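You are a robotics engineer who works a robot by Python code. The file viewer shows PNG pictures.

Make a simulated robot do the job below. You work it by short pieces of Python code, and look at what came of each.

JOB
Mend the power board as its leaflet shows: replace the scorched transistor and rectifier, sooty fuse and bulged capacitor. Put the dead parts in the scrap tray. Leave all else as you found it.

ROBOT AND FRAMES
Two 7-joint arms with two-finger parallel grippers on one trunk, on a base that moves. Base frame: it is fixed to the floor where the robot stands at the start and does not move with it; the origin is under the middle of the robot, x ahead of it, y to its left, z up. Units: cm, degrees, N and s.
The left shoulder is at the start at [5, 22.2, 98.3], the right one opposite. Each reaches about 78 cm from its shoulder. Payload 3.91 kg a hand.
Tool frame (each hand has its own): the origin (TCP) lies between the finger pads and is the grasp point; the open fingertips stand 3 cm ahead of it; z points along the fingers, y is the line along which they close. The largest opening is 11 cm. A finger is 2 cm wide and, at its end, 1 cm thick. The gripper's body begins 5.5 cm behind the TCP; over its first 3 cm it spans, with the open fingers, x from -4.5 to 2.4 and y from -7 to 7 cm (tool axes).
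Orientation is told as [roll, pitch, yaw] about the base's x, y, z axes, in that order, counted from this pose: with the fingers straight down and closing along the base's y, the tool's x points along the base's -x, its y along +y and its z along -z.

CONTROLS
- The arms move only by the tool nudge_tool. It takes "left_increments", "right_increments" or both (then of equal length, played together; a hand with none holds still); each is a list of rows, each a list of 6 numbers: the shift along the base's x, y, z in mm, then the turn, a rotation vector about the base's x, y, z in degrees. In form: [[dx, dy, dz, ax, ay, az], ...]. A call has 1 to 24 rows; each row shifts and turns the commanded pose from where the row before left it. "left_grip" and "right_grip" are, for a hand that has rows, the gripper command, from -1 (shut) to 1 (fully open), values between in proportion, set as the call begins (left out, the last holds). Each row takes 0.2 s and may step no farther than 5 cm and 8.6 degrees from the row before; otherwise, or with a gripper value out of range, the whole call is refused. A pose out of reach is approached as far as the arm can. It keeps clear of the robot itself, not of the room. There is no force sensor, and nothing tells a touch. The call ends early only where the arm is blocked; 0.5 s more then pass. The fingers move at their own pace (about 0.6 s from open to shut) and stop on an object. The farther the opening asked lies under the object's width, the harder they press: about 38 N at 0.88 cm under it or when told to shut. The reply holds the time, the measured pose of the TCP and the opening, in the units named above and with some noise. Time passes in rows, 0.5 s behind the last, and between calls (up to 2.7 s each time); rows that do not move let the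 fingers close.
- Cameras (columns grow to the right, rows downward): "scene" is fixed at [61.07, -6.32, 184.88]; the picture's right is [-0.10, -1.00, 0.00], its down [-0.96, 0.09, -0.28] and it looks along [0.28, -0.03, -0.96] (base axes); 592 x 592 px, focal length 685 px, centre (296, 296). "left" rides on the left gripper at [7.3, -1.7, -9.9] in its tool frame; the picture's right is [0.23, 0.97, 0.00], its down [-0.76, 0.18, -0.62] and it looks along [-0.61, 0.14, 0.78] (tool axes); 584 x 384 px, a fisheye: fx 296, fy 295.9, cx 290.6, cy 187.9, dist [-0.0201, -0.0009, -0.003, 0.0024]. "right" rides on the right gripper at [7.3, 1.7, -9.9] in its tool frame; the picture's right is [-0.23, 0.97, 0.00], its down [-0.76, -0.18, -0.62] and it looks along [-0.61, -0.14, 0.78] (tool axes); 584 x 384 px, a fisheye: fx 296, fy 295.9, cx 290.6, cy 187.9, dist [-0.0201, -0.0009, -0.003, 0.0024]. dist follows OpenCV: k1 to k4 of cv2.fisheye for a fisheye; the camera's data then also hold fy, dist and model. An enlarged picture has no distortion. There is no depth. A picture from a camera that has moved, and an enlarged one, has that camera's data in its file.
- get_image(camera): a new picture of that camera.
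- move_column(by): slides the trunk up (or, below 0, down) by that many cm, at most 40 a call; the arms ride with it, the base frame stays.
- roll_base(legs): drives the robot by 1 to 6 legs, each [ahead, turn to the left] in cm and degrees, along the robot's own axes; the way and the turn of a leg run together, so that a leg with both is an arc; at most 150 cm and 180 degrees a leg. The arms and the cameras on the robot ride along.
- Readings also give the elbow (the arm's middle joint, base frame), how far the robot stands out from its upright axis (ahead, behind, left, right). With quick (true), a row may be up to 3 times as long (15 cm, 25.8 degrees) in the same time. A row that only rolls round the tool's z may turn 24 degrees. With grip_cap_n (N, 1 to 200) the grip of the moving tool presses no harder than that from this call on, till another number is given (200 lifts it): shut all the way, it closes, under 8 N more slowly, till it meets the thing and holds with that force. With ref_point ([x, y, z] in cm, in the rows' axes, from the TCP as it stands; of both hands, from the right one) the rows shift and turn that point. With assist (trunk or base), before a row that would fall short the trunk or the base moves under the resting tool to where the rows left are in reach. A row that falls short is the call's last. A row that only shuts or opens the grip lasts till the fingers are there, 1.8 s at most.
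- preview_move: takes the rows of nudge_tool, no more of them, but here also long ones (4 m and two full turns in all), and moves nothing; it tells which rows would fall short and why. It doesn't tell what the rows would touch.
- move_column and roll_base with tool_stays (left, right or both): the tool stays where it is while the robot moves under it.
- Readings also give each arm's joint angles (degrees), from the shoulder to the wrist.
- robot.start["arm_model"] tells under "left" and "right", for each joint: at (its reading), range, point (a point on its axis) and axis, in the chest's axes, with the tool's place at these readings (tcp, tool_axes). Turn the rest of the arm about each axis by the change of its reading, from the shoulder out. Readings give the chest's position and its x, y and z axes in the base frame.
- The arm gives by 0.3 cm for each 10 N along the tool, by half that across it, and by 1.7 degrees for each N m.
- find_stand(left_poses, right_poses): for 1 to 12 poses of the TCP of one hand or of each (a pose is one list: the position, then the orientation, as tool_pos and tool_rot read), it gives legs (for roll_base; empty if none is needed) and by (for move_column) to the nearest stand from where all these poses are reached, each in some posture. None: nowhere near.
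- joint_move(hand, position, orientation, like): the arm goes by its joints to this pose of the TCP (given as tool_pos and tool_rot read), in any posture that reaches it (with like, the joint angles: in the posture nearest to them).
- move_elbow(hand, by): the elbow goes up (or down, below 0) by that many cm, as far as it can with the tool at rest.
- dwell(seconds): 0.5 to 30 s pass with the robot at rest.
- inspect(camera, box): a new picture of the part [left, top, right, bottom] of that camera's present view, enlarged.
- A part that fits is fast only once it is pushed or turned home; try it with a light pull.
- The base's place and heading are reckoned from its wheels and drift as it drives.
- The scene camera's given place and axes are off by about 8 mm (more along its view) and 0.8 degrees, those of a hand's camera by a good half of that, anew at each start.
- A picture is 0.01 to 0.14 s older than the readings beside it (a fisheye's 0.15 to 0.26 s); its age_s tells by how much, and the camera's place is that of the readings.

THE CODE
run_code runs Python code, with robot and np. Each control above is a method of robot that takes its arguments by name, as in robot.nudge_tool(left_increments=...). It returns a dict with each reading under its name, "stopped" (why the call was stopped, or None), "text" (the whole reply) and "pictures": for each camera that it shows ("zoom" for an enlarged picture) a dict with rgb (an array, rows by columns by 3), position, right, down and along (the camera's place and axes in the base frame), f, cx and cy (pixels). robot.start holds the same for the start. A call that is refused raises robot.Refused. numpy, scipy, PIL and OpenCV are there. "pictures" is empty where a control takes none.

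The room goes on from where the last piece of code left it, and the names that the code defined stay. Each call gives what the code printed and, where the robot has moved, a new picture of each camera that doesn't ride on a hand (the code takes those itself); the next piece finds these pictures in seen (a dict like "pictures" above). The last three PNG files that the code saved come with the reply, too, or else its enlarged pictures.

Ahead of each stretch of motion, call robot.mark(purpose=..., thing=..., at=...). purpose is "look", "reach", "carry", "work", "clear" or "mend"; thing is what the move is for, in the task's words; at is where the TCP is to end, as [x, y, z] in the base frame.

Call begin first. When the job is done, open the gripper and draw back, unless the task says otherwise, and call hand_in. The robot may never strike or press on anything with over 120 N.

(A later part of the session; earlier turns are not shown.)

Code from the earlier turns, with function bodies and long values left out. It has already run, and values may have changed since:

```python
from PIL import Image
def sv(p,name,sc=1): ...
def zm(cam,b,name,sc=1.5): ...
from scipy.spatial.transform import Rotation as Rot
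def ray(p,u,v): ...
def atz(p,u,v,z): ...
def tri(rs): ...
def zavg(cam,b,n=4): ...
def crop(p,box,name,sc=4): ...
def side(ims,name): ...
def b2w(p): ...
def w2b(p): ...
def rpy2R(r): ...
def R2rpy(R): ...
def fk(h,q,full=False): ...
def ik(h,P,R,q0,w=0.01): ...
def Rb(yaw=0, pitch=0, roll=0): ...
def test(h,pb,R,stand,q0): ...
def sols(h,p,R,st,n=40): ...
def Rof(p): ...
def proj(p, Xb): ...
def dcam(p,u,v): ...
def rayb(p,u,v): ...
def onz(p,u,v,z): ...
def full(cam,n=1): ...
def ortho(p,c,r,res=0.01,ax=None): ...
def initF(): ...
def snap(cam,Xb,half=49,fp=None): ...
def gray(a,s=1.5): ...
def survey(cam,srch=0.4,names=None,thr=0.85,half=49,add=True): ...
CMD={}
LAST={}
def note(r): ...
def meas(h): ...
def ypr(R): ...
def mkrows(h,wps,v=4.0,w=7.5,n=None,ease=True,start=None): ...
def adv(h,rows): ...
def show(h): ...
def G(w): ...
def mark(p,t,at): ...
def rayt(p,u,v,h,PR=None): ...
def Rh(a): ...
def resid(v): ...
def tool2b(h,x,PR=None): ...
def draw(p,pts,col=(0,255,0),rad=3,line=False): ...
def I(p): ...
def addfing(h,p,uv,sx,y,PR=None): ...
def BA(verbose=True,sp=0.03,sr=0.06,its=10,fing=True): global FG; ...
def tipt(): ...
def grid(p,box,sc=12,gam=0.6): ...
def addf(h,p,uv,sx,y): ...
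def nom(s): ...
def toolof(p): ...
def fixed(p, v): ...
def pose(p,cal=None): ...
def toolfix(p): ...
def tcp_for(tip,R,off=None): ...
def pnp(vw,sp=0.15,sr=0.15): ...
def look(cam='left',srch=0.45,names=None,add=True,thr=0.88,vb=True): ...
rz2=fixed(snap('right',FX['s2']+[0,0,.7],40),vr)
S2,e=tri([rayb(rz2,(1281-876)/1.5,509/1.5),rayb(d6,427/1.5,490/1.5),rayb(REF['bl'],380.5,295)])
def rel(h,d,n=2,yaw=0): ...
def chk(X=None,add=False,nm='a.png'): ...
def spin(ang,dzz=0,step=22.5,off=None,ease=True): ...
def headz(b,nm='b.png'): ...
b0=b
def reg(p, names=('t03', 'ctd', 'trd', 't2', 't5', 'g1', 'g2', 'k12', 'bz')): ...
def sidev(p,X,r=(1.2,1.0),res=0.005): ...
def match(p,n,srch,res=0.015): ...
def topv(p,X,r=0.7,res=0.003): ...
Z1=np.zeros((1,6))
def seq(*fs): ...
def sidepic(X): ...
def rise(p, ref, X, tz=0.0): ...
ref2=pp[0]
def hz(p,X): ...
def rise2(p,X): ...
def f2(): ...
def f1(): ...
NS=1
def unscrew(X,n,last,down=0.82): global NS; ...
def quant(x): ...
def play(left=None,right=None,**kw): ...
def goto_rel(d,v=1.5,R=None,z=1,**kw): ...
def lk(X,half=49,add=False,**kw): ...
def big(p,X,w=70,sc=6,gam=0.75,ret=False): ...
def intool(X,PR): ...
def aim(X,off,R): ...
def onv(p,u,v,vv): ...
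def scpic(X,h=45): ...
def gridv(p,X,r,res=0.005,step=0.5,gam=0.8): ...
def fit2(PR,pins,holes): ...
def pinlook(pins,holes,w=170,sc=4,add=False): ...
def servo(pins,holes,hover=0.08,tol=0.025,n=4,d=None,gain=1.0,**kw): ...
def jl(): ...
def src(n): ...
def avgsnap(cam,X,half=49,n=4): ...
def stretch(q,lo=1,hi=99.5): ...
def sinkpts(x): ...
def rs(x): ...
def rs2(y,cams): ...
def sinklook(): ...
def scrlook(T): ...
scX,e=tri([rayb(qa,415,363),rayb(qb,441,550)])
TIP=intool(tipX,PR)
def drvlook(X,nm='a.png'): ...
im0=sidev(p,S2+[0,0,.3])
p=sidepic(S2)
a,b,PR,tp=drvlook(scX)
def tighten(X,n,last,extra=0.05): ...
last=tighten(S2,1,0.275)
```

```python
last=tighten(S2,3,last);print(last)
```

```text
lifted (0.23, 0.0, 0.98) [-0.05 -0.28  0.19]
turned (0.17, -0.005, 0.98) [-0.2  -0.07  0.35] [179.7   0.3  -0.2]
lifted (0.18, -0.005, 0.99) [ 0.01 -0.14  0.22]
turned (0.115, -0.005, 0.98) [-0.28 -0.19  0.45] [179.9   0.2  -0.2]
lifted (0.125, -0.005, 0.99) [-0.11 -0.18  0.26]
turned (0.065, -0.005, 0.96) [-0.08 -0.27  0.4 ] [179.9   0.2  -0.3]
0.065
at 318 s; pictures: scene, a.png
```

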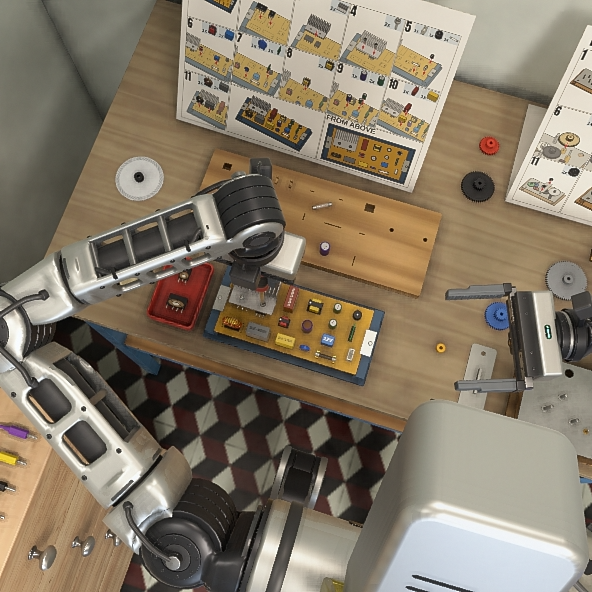

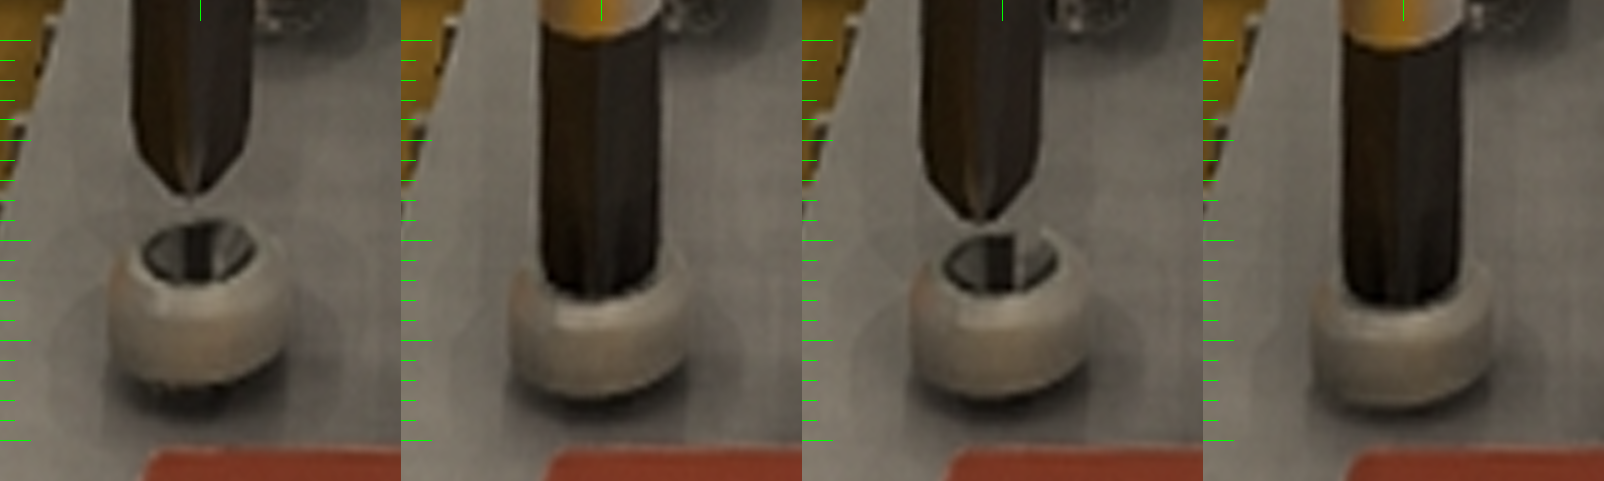

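```python
am=robot.start['arm_model']['left']
try: print([j['range'] for j in am['joints']])
except Exception as e: print(am.keys())
print('orig seated S2',rise2(reg(ref2),S2))
r=play(left=seq(lambda:rel('left',[0,0,0.82],1),lambda:spin(270,0,step=23.9),lambda:Z1),quiet=True)
p=sidepic(S2);print('lifted',rise2(p,S2))
r=play(left=seq(lambda:rel('left',[0,0,-0.9],2),lambda:Z1,lambda:spin(-225,0),lambda:Z1))
HOLE=np.array([1.55,0,-1.8])
def tq(X,nm='a.png'):
    p=reg(avgsnap('right',X+[0,-2,0],49,2));h=rise2(p,X)
    ys=[];es=[]
    for i in range(6):
        f=full('left');P,R=toolfix(f);ys.append(np.degrees(Rot.from_matrix(R@CMD['left'][1].T).as_rotvec())[2]);es.append(P[2]-CMD['left'][0][2])
    P,R=toolfix(f)
    z=snap('left',tool2b('left',TIP,(P,R)),30,f);hz=snap('left',tool2b('left',[0,0,0],(P,R)),80,f)
    print('rise',h,'cmd yaw',ypr(CMD['left'][1])[0].round(1),'lag',np.mean(ys).round(2),'dz',np.mean(es).round(2),'w',LAST['left_gripper_width'],'q7',LAST['left_joint angles'][6])
    im=[sidev(p,X+[0,0,.3]),I(z).crop((142,142,442,442)).resize((481,481),Image.BICUBIC),I(hz).resize((481,481))];side(im,nm);return h
h=tq(S2)
```

```text
dict_keys(['at', 'range', 'point', 'axis', 'slides', 'tcp', 'tool_axes'])
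orig seated S2 (0.005, -0.005, 0.78)
lifted (0.08, 0.0, 0.97)
left t 324.4 pos [ 84.    30.31 101.55] err [-0.06 -0.17  0.52] ypr [-134.8    0.     0. ] rerr [-0.   0.   0.2] w 3.19 q [ 121.   60.  -99.  114.  112. -100.  -81.] el [ 66.  52. 115.]
rise (0.025, -0.005, 0.89) cmd yaw -135.0 lag 0.16 dz 0.5 w 3.19 q7 -80.8
at 324 s; pictures: scene, a.png
```

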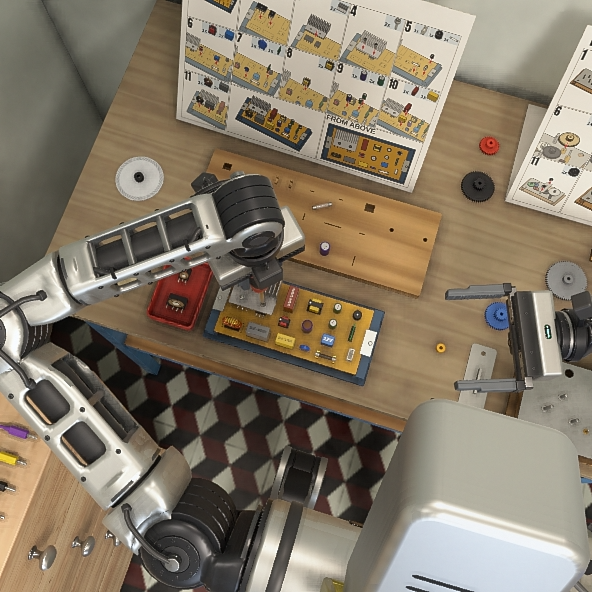

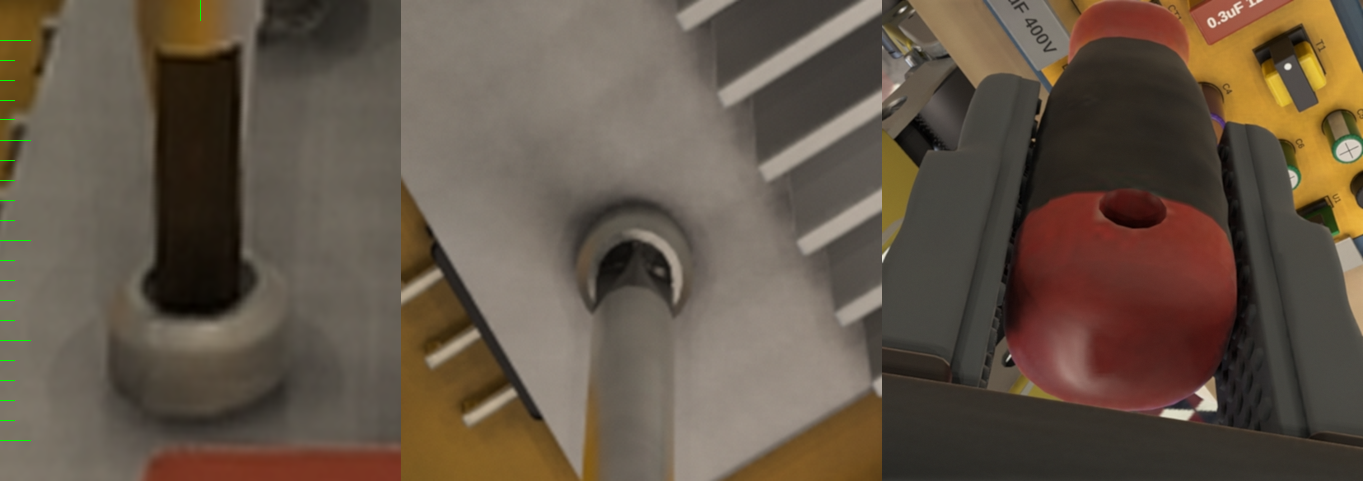

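```python
print(am['range'])
r=play(left=seq(lambda:spin(-45,0,step=11.5,ease=False),lambda:Z1),quiet=True)
h=tq(S2)
```

```text
[[-66.0, 170.0], [-23.0, 147.0], [-147.0, 147.0], [2.0, 144.0], [-164.0, 164.0], [-115.0, 115.0], [-172.0, 172.0]]
rise (0.015, -0.005, 0.83) cmd yaw 180.0 lag 0.2 dz 0.48 w 3.19 q7 -125.5
at 326 s; pictures: scene, a.png
```

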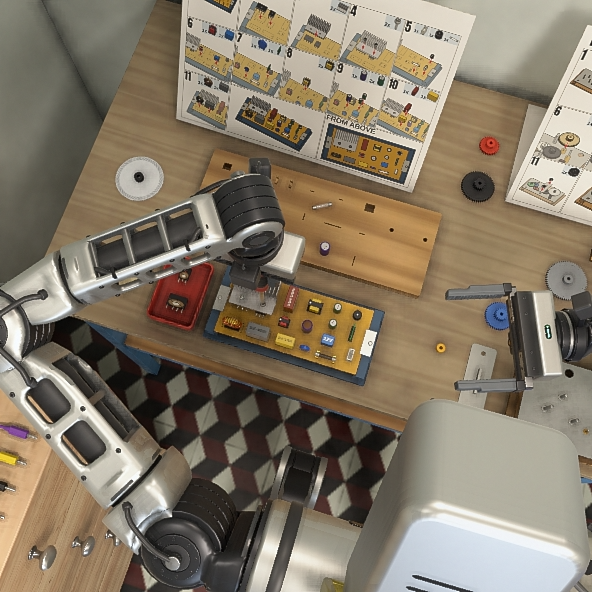

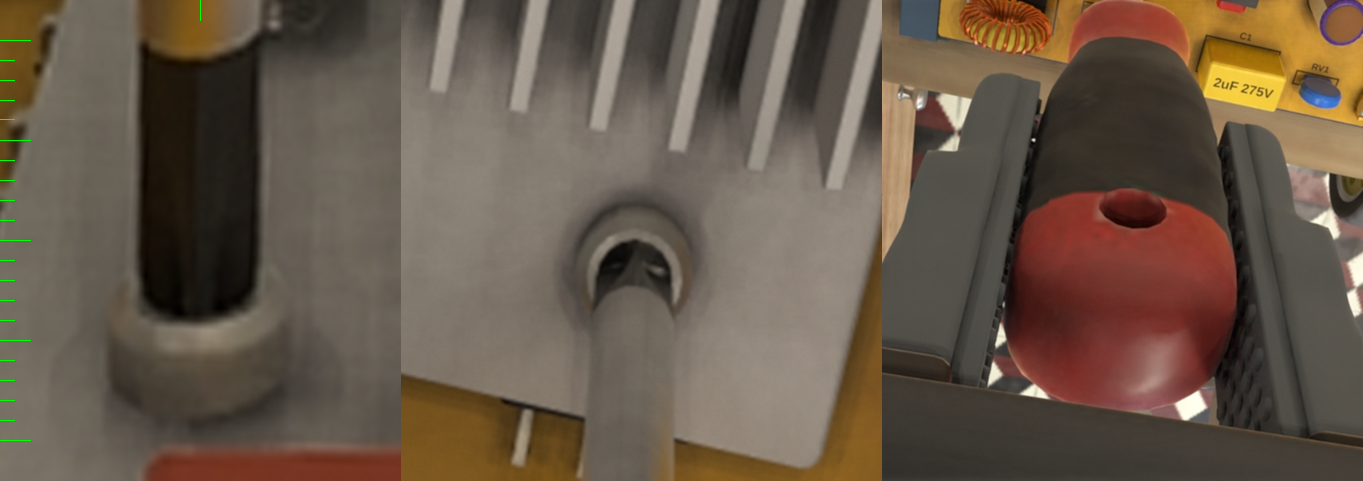

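```python
r=play(left=seq(lambda:spin(-20,0,step=10,ease=False),lambda:Z1),quiet=True)
h=tq(S2)
```

```text
rise (0.015, -0.005, 0.81) cmd yaw 160.0 lag 0.1 dz 0.3 w 3.19 q7 -145.2
at 327 s; pictures: scene, a.png
```

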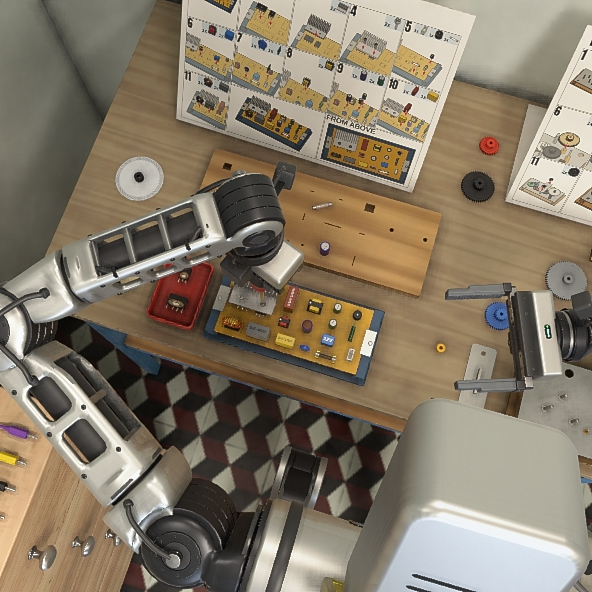

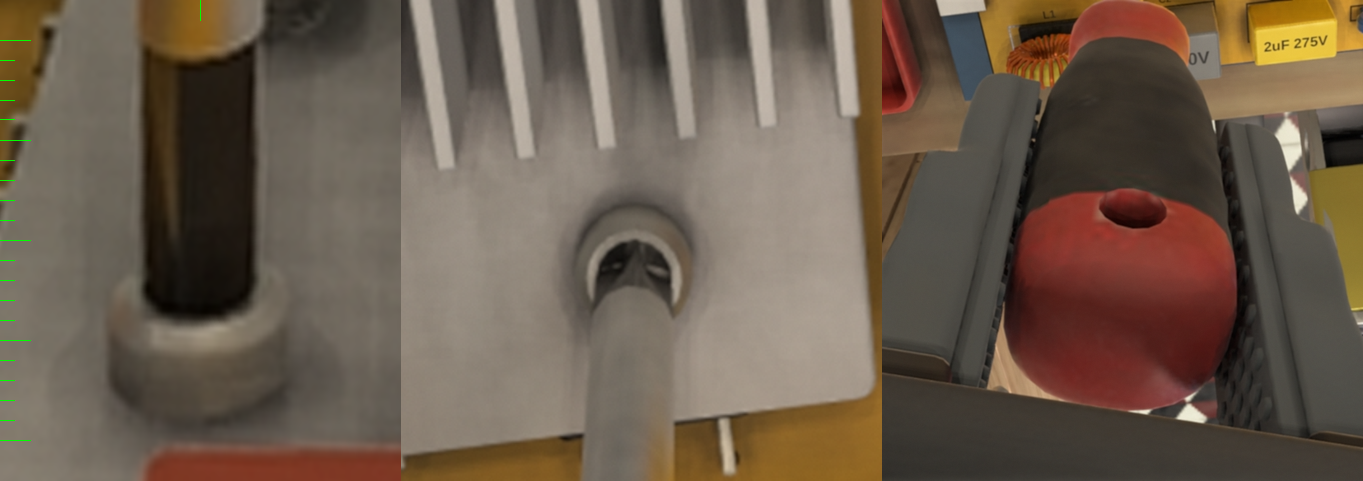

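```python
r=play(left=seq(lambda:rel('left',[0,0,-0.15],1),lambda:spin(-20,0,step=10,ease=False),lambda:Z1),quiet=True)
h=tq(S2);show('left')
```

```text
rise (0.015, 0.0, 0.78) cmd yaw 140.0 lag 0.01 dz 0.67 w 3.19 q7 -165.2
left t 327.6 pos [ 84.1   30.32 101.52] err [-0.08 -0.27  0.64] ypr [140.    0.   -0.3] rerr [ 0.3 -0.2  0. ] w 3.19 q [ 116.   60.  -94.  114.  110. -102. -165.] el [ 66.  52. 113.]
at 328 s; pictures: scene, a.png
```

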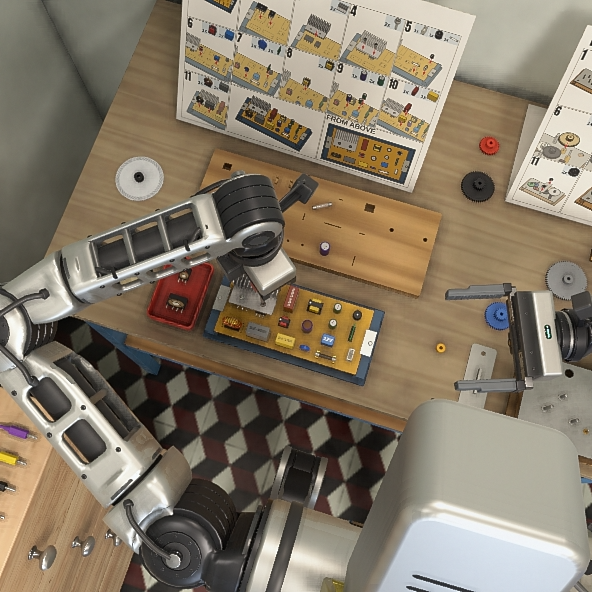

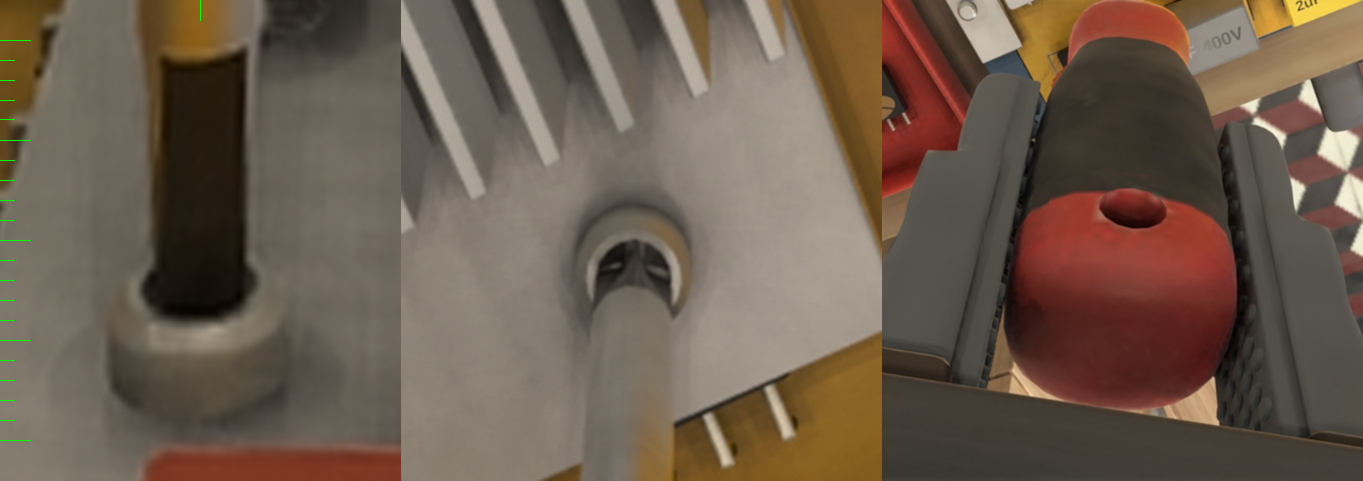

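```python
r=play(left=seq(lambda:rel('left',[0,0,0.95],1),lambda:spin(270,0,step=23.9),lambda:Z1),quiet=True)
p=sidepic(S2);print('lifted',rise2(p,S2))
S2s=np.array([84.125,30.28,83.95])
vw,a,PR=lk(S2s,30);tp=tool2b('left',TIP,PR);print('tip rel',tp-S2s)
side([sidev(p,S2+[0,0,.3]),sidev(reg(ref2),S2+[0,0,.3]),gridv(a,S2s,0.6,0.0025)],'b.png')
```

```text
lifted (0.03, -0.005, 0.85)
left n 12 maxres ('ra', 0.015) N [ 0.16 -0.09  0.01 -0.02 -0.17  0.26] tool [ 84.116  30.254 102.111] [49.55  0.14  0.23] vs cmd [-0.18  -0.208  0.281]
tip rel [-0.201 -0.004  0.397]
at 331 s; pictures: scene, b.png
```

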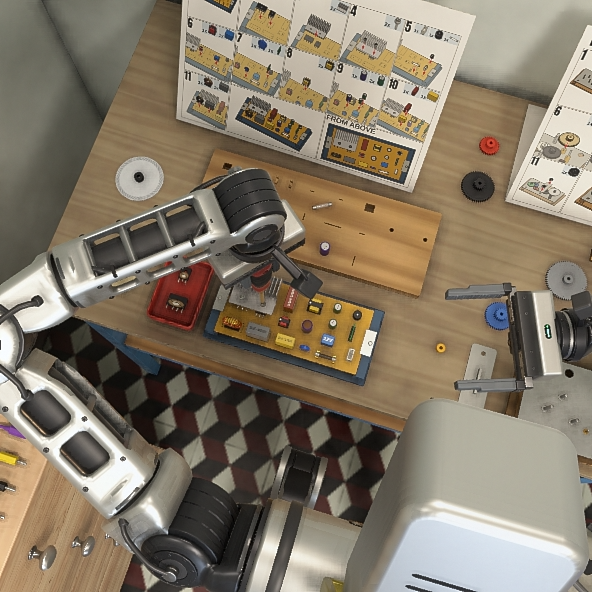

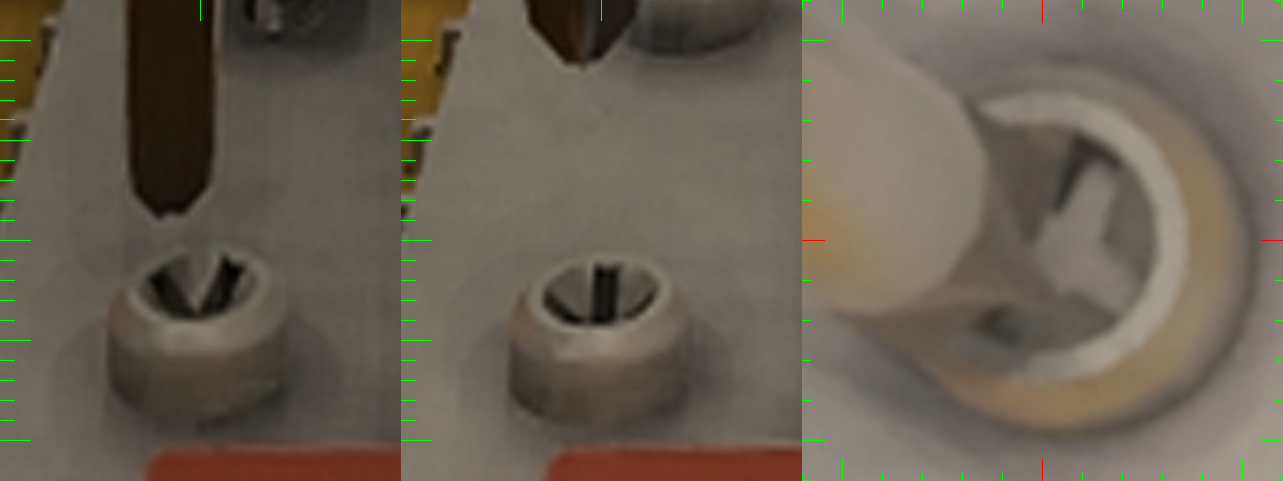

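```python
r=play(left=seq(lambda:rel('left',[0.11,0,-0.3],1,yaw=5),lambda:rel('left',[0,0,-0.65],2),lambda:Z1,lambda:spin(-60,0,step=12,ease=False),lambda:Z1),quiet=True)
h=tq(S2);show('left')
```

```text
rise (0.0, -0.005, 0.72) cmd yaw -5.0 lag 0.18 dz 0.51 w 3.19 q7 46.6
left t 333.1 pos [ 84.16  30.22 101.38] err [-0.19 -0.14  0.5 ] ypr [-4.8  0.   0.2] rerr [ 0.2 -0.1  0.2] w 3.19 q [ 133.   57. -114.  113.  115.  -94.   47.] el [ 65.  52. 118.]
at 333 s; pictures: scene, a.png
```

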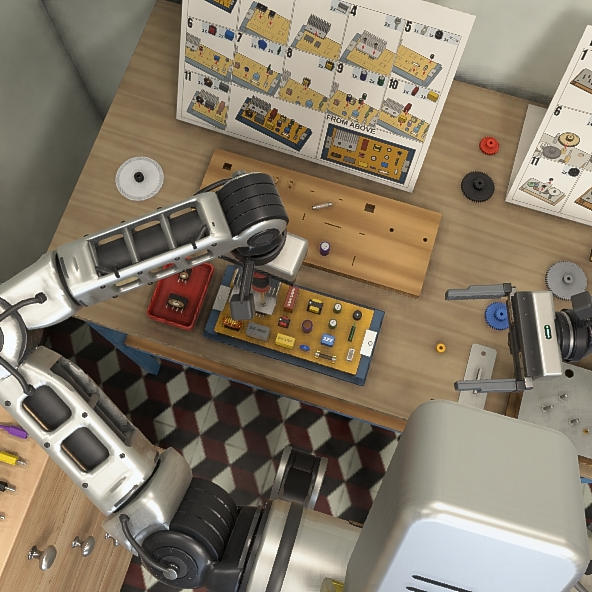

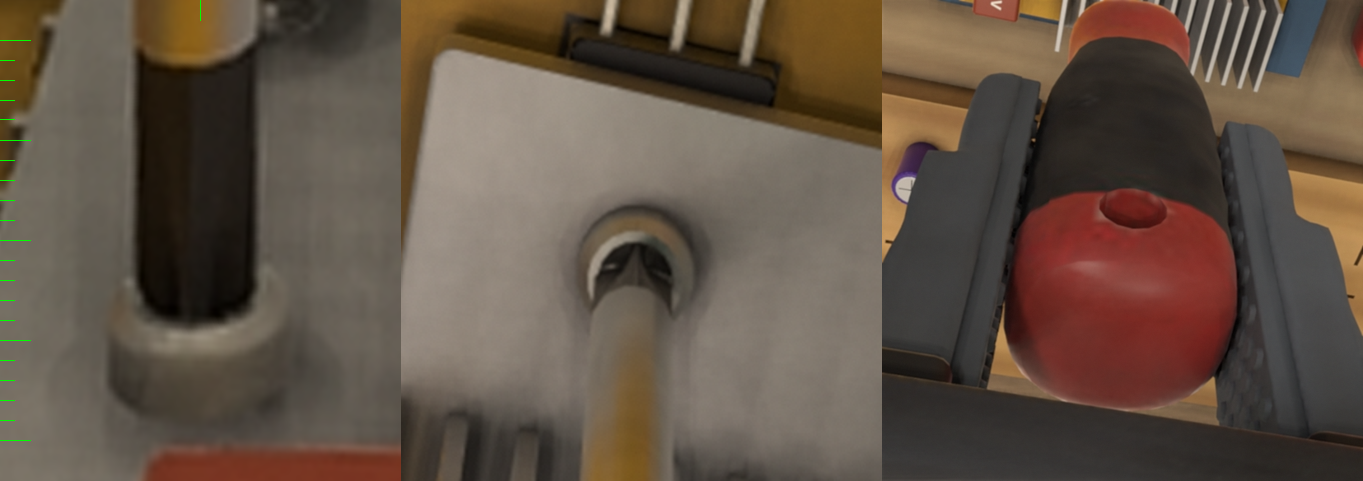

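```python
r=play(left=seq(lambda:spin(-30,0,step=10,ease=False),lambda:Z1),quiet=True)
h=tq(S2);show('left')
```

```text
rise (0.0, -0.005, 0.69) cmd yaw -35.0 lag 0.2 dz 0.51 w 3.19 q7 17.4
left t 334.0 pos [ 84.19  30.15 101.47] err [-0.11 -0.18  0.59] ypr [-34.8   0.3   0.2] rerr [0.3 0.1 0.2] w 3.19 q [ 130.   58. -111.  114.  114.  -95.   17.] el [ 65.  52. 117.]
at 334 s; pictures: scene, a.png
```

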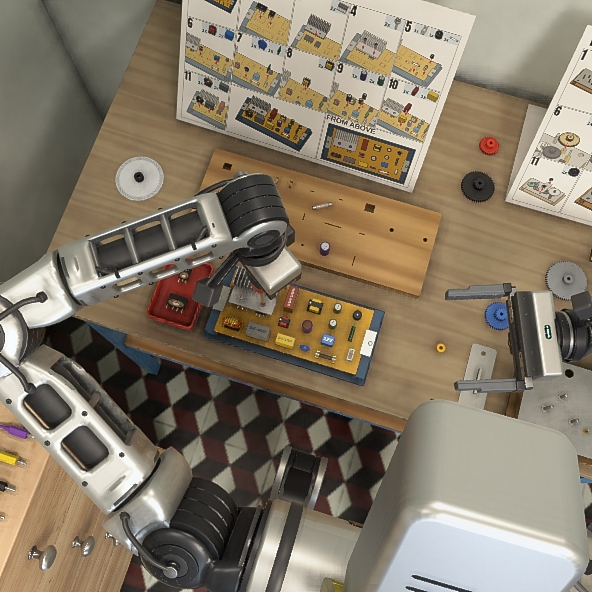

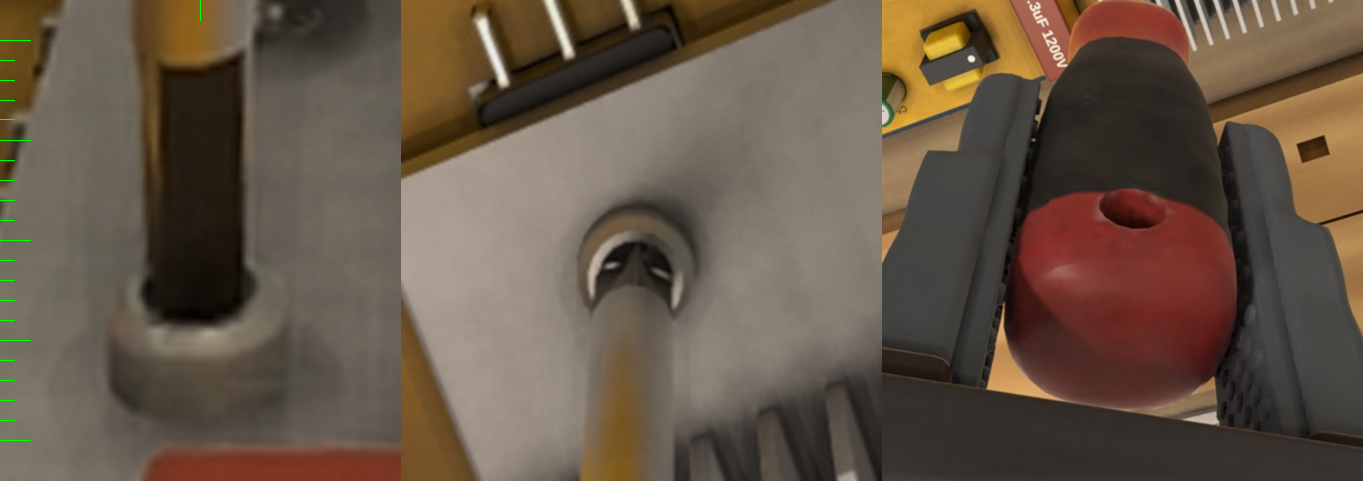

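```python
r=play(left=seq(lambda:spin(-30,0,step=10,ease=False),lambda:Z1),quiet=True)
h=tq(S2);show('left')
```

```text
rise (-0.01, -0.01, 0.65) cmd yaw -65.0 lag 0.25 dz 0.56 w 3.19 q7 -11.8
left t 335.1 pos [ 84.08  30.09 101.45] err [-0.16 -0.25  0.57] ypr [-64.7   0.2   0.2] rerr [ 0.2 -0.1  0.3] w 3.19 q [ 128.   58. -108.  114.  113.  -96.  -12.] el [ 65.  52. 117.]
at 335 s; pictures: scene, a.png
```

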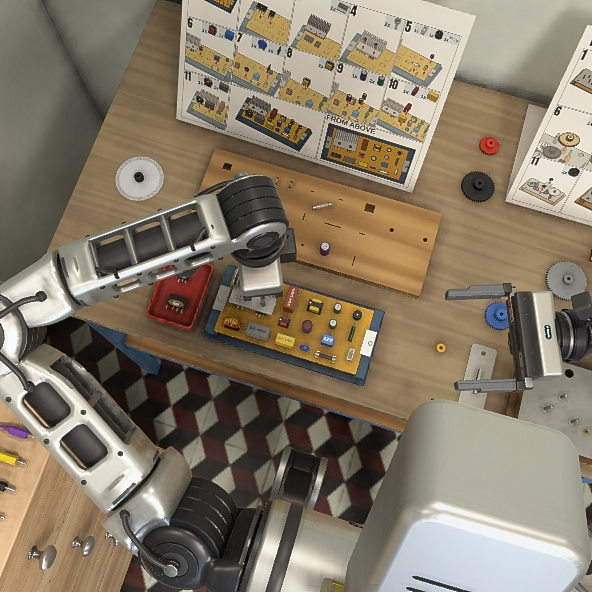

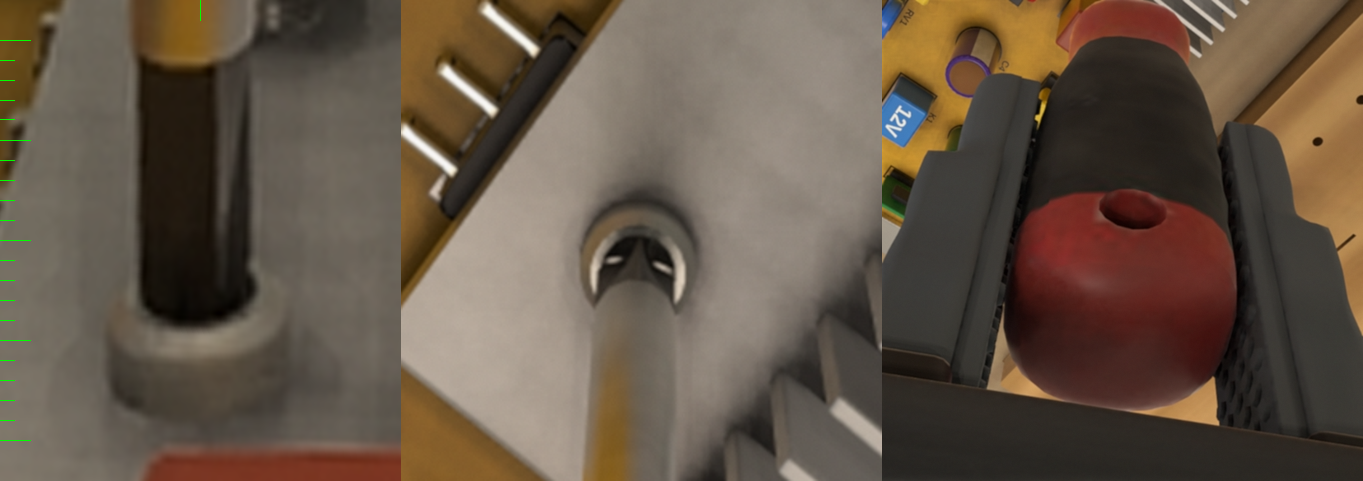

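```python
r=play(left=seq(lambda:spin(-32,0,step=8.1,ease=False),lambda:Z1),quiet=True)
h=tq(S2);show('left')
```

```text
rise (-0.01, -0.005, 0.67) cmd yaw -97.0 lag -0.02 dz 0.47 w 3.19 q7 -43.7
left t 336.2 pos [ 84.08  30.17 101.45] err [-0.1  -0.21  0.57] ypr [-96.9   0.   -0.3] rerr [0.  0.3 0.1] w 3.19 q [ 124.   59. -103.  114.  112.  -98.  -44.] el [ 66.  52. 116.]
at 336 s; pictures: scene, a.png
```

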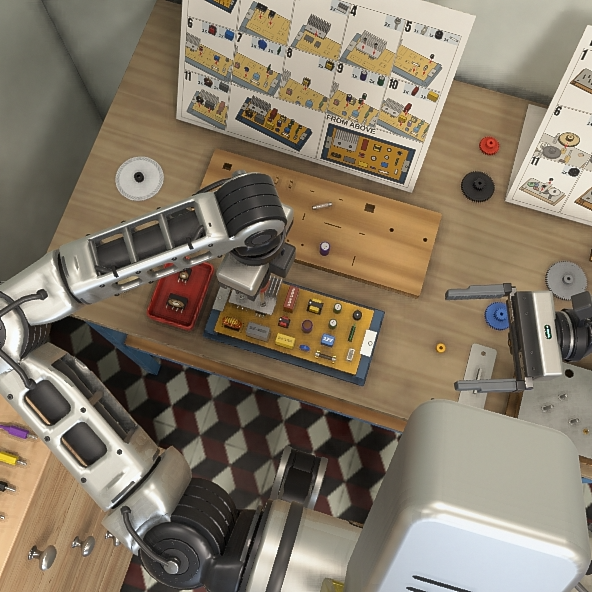

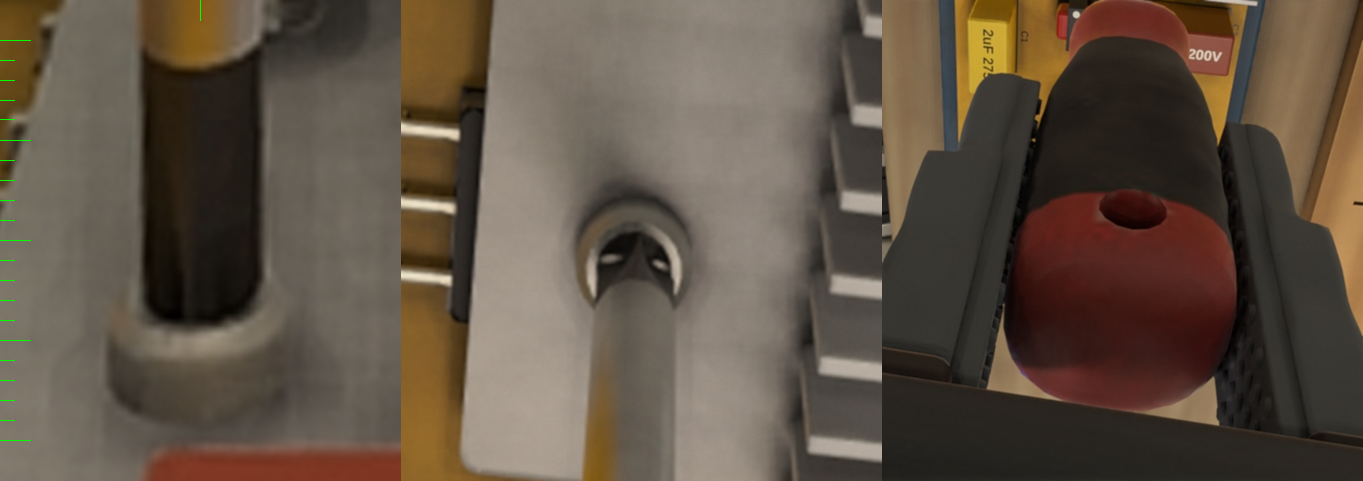

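```python
pn=reg(avgsnap('right',S2+[0,-2,0],49,6))
ims=[]
for nm,p in (('b0',reg(b0)),('rz2',reg(rz2)),('ref2',reg(ref2)),('now',pn)):
    print(nm,p['nobs'],rise2(p,S2));ims.append(sidev(p,S2+[0,0,-.1],(0.7,0.7),0.0035))
side(ims,'a.png');print(NS)
```

```text
b0 4 (-0.025, -0.01, 0.74)
rz2 4 (0.005, -0.005, 0.78)
ref2 4 (0.005, -0.005, 0.78)
now 8 (-0.01, -0.005, 0.67)
6
at 336 s; pictures: a.png
```

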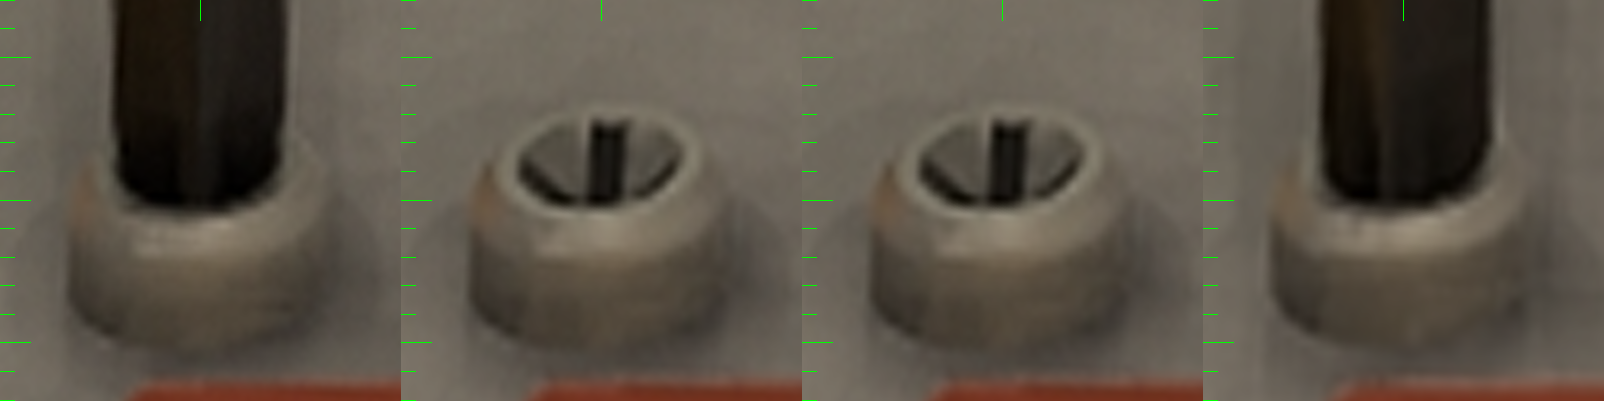

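```python
r=play(left=seq(lambda:spin(-30,0,step=8.1,ease=False),lambda:Z1),quiet=True)
h=tq(S2);show('left')
```

```text
rise (-0.015, -0.005, 0.69) cmd yaw -127.0 lag -0.02 dz 0.46 w 3.19 q7 -73.3
left t 337.4 pos [ 84.    30.18 101.4 ] err [-0.17 -0.26  0.52] ypr [-127.1    0.    -0.2] rerr [ 0.1  0.2 -0.1] w 3.19 q [ 122.   60. -100.  114.  112. -100.  -73.] el [ 66.  52. 115.]
at 337 s; pictures: scene, a.png
```

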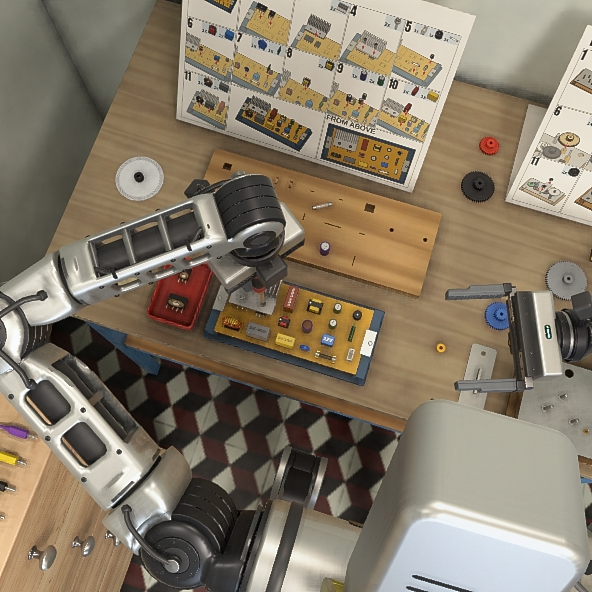

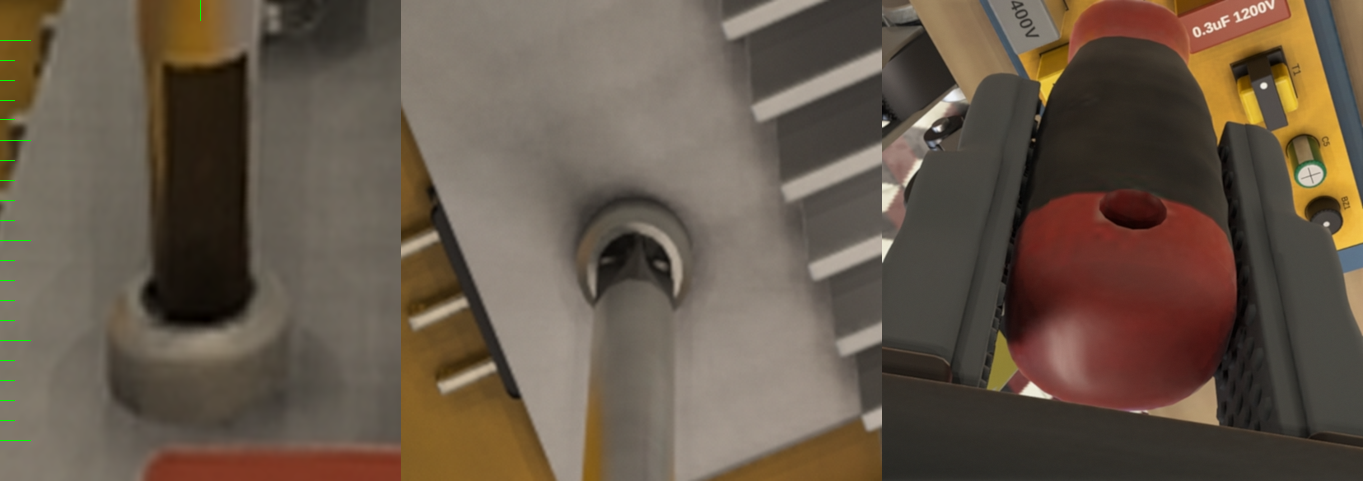

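```python
r=play(left=seq(lambda:spin(-30,0,step=8.1,ease=False),lambda:Z1),quiet=True)
h=tq(S2);show('left')
```

```text
rise (-0.02, -0.005, 0.72) cmd yaw -157.0 lag 0.17 dz 0.63 w 3.19 q7 -102.9
left t 338.5 pos [ 84.12  30.3  101.48] err [-0.07 -0.21  0.6 ] ypr [-156.9   -0.4   -0.2] rerr [0.  0.5 0.1] w 3.19 q [ 120.   60.  -98.  114.  111. -101. -103.] el [ 66.  52. 114.]
at 339 s; pictures: scene, a.png
```

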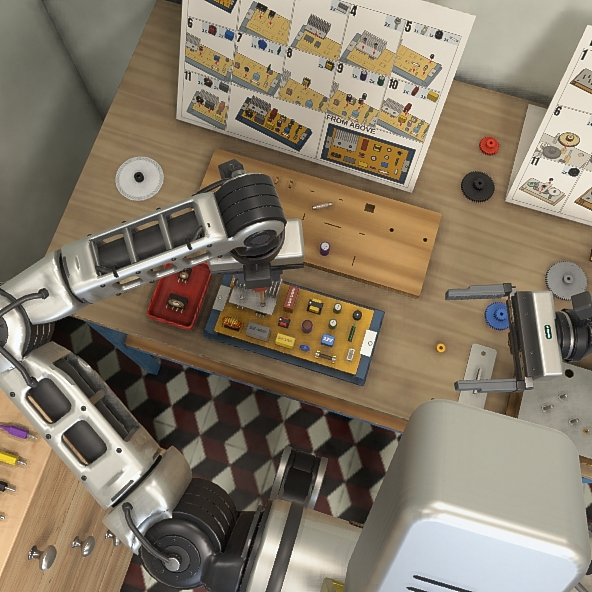

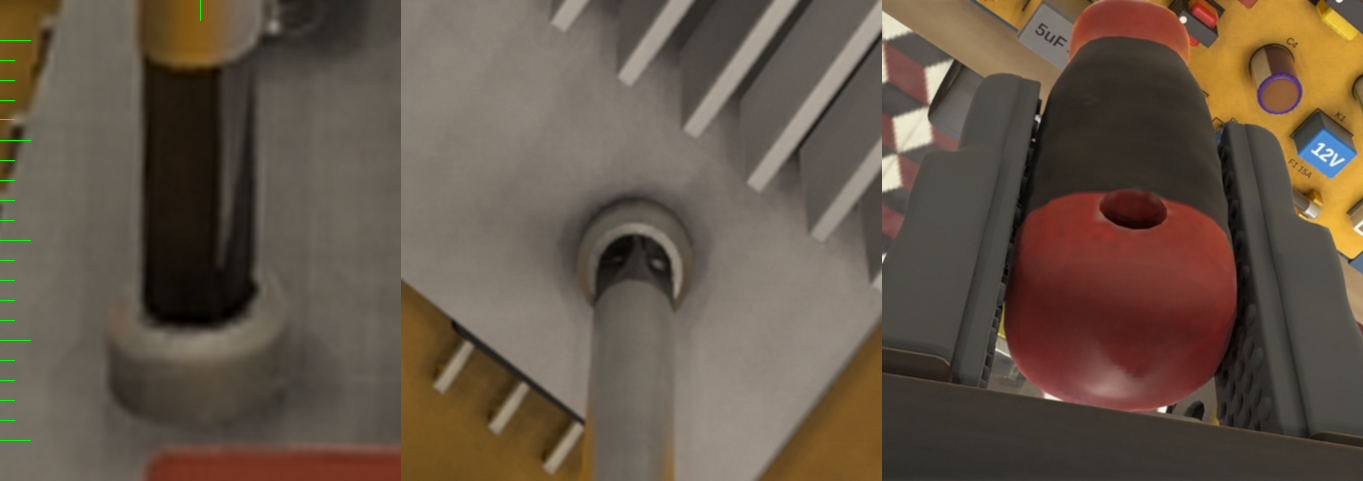

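```python
r=play(left=seq(lambda:spin(-30,0,step=8.1,ease=False),lambda:Z1),quiet=True)
h=tq(S2);show('left')
```

```text
rise (-0.025, -0.005, 0.68) cmd yaw 173.0 lag 0.22 dz 0.52 w 3.19 q7 -132.5
left t 339.7 pos [ 84.14  30.3  101.47] err [-0.1  -0.25  0.59] ypr [173.2  -0.3  -0.3] rerr [0.4 0.3 0.2] w 3.19 q [ 118.   60.  -96.  113.  111. -102. -132.] el [ 66.  52. 114.]
at 340 s; pictures: scene, a.png
```

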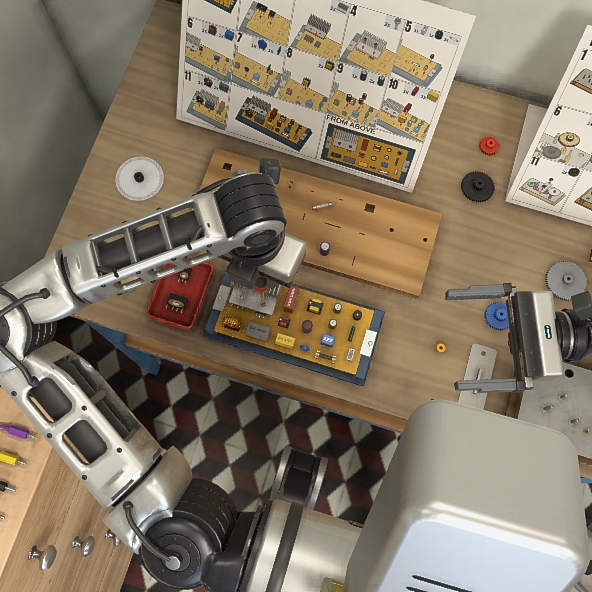

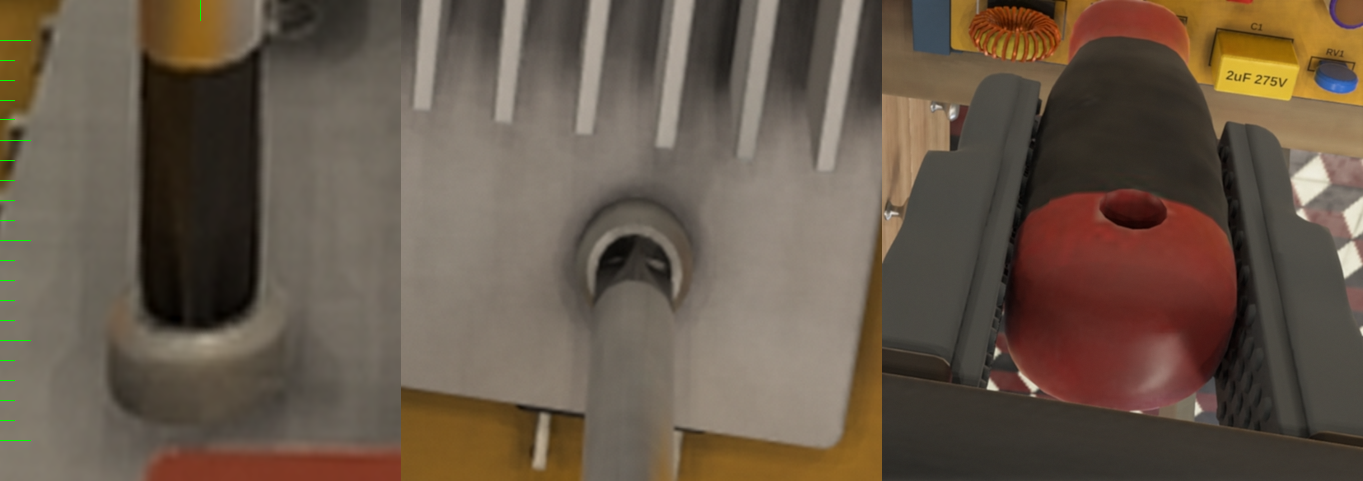

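```python
r=play(left=seq(lambda:spin(-20,0,step=7,ease=False),lambda:Z1),quiet=True)
h=tq(S2);show('left')
```

```text
rise (-0.025, -0.005, 0.68) cmd yaw 153.0 lag -0.13 dz 0.48 w 3.19 q7 -152.7
left t 340.8 pos [ 84.16  30.43 101.43] err [-0.11 -0.14  0.55] ypr [153.   -0.3  -0.1] rerr [0.3 0.2 0. ] w 3.19 q [ 118.   60.  -96.  113.  111. -102. -153.] el [ 66.  52. 114.]
at 341 s; pictures: scene, a.png
```

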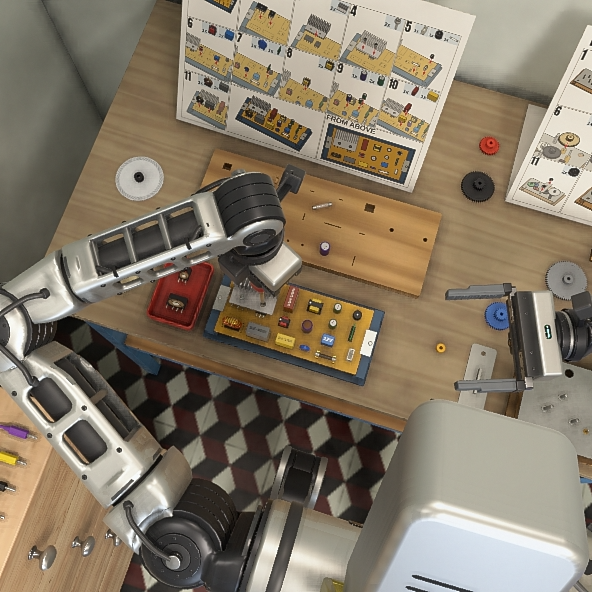

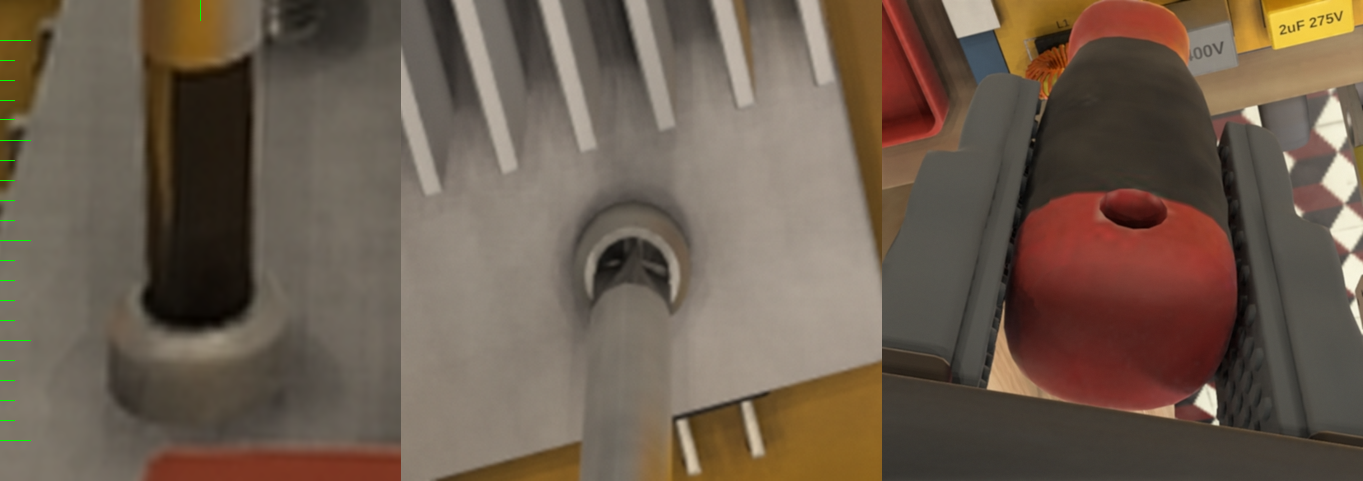

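```python
def hz_():
    ps=[robot.inspect(camera='left',box=[250,120,348,218])['pictures']['zoom'] for _ in range(3)]
    return np.mean([q['rgb'].astype(float) for q in ps],0).astype(np.uint8)
def tz_():
    ps=[robot.inspect(camera='left',box=[240,30,338,128])['pictures']['zoom'] for _ in range(4)]
    return np.mean([q['rgb'].astype(float) for q in ps],0).astype(np.uint8)
h0=hz_();t0=tz_()
r=play(left=seq(lambda:spin(-15,0,step=7.5,ease=False),lambda:Z1),quiet=True)
h=tq(S2);show('left')
h1_=hz_();t1=tz_()
side([I(h0),I(h1_)],'b.png');side([I(t0).crop((200,170,380,350)).resize((720,720),Image.BICUBIC),I(t1).crop((200,170,380,350)).resize((720,720),Image.BICUBIC)],'c.png')
```

```text
rise (-0.03, -0.005, 0.68) cmd yaw 138.0 lag -0.03 dz 0.39 w 3.19 q7 -167.5
left t 341.8 pos [ 84.21  30.42 101.43] err [-0.09 -0.15  0.55] ypr [137.9  -0.5   0. ] rerr [ 0.4  0.4 -0.1] w 3.19 q [ 116.   60.  -94.  113.  110. -103. -168.] el [ 67.  52. 114.]
at 342 s; pictures: scene, a.png, b.png, c.png
```

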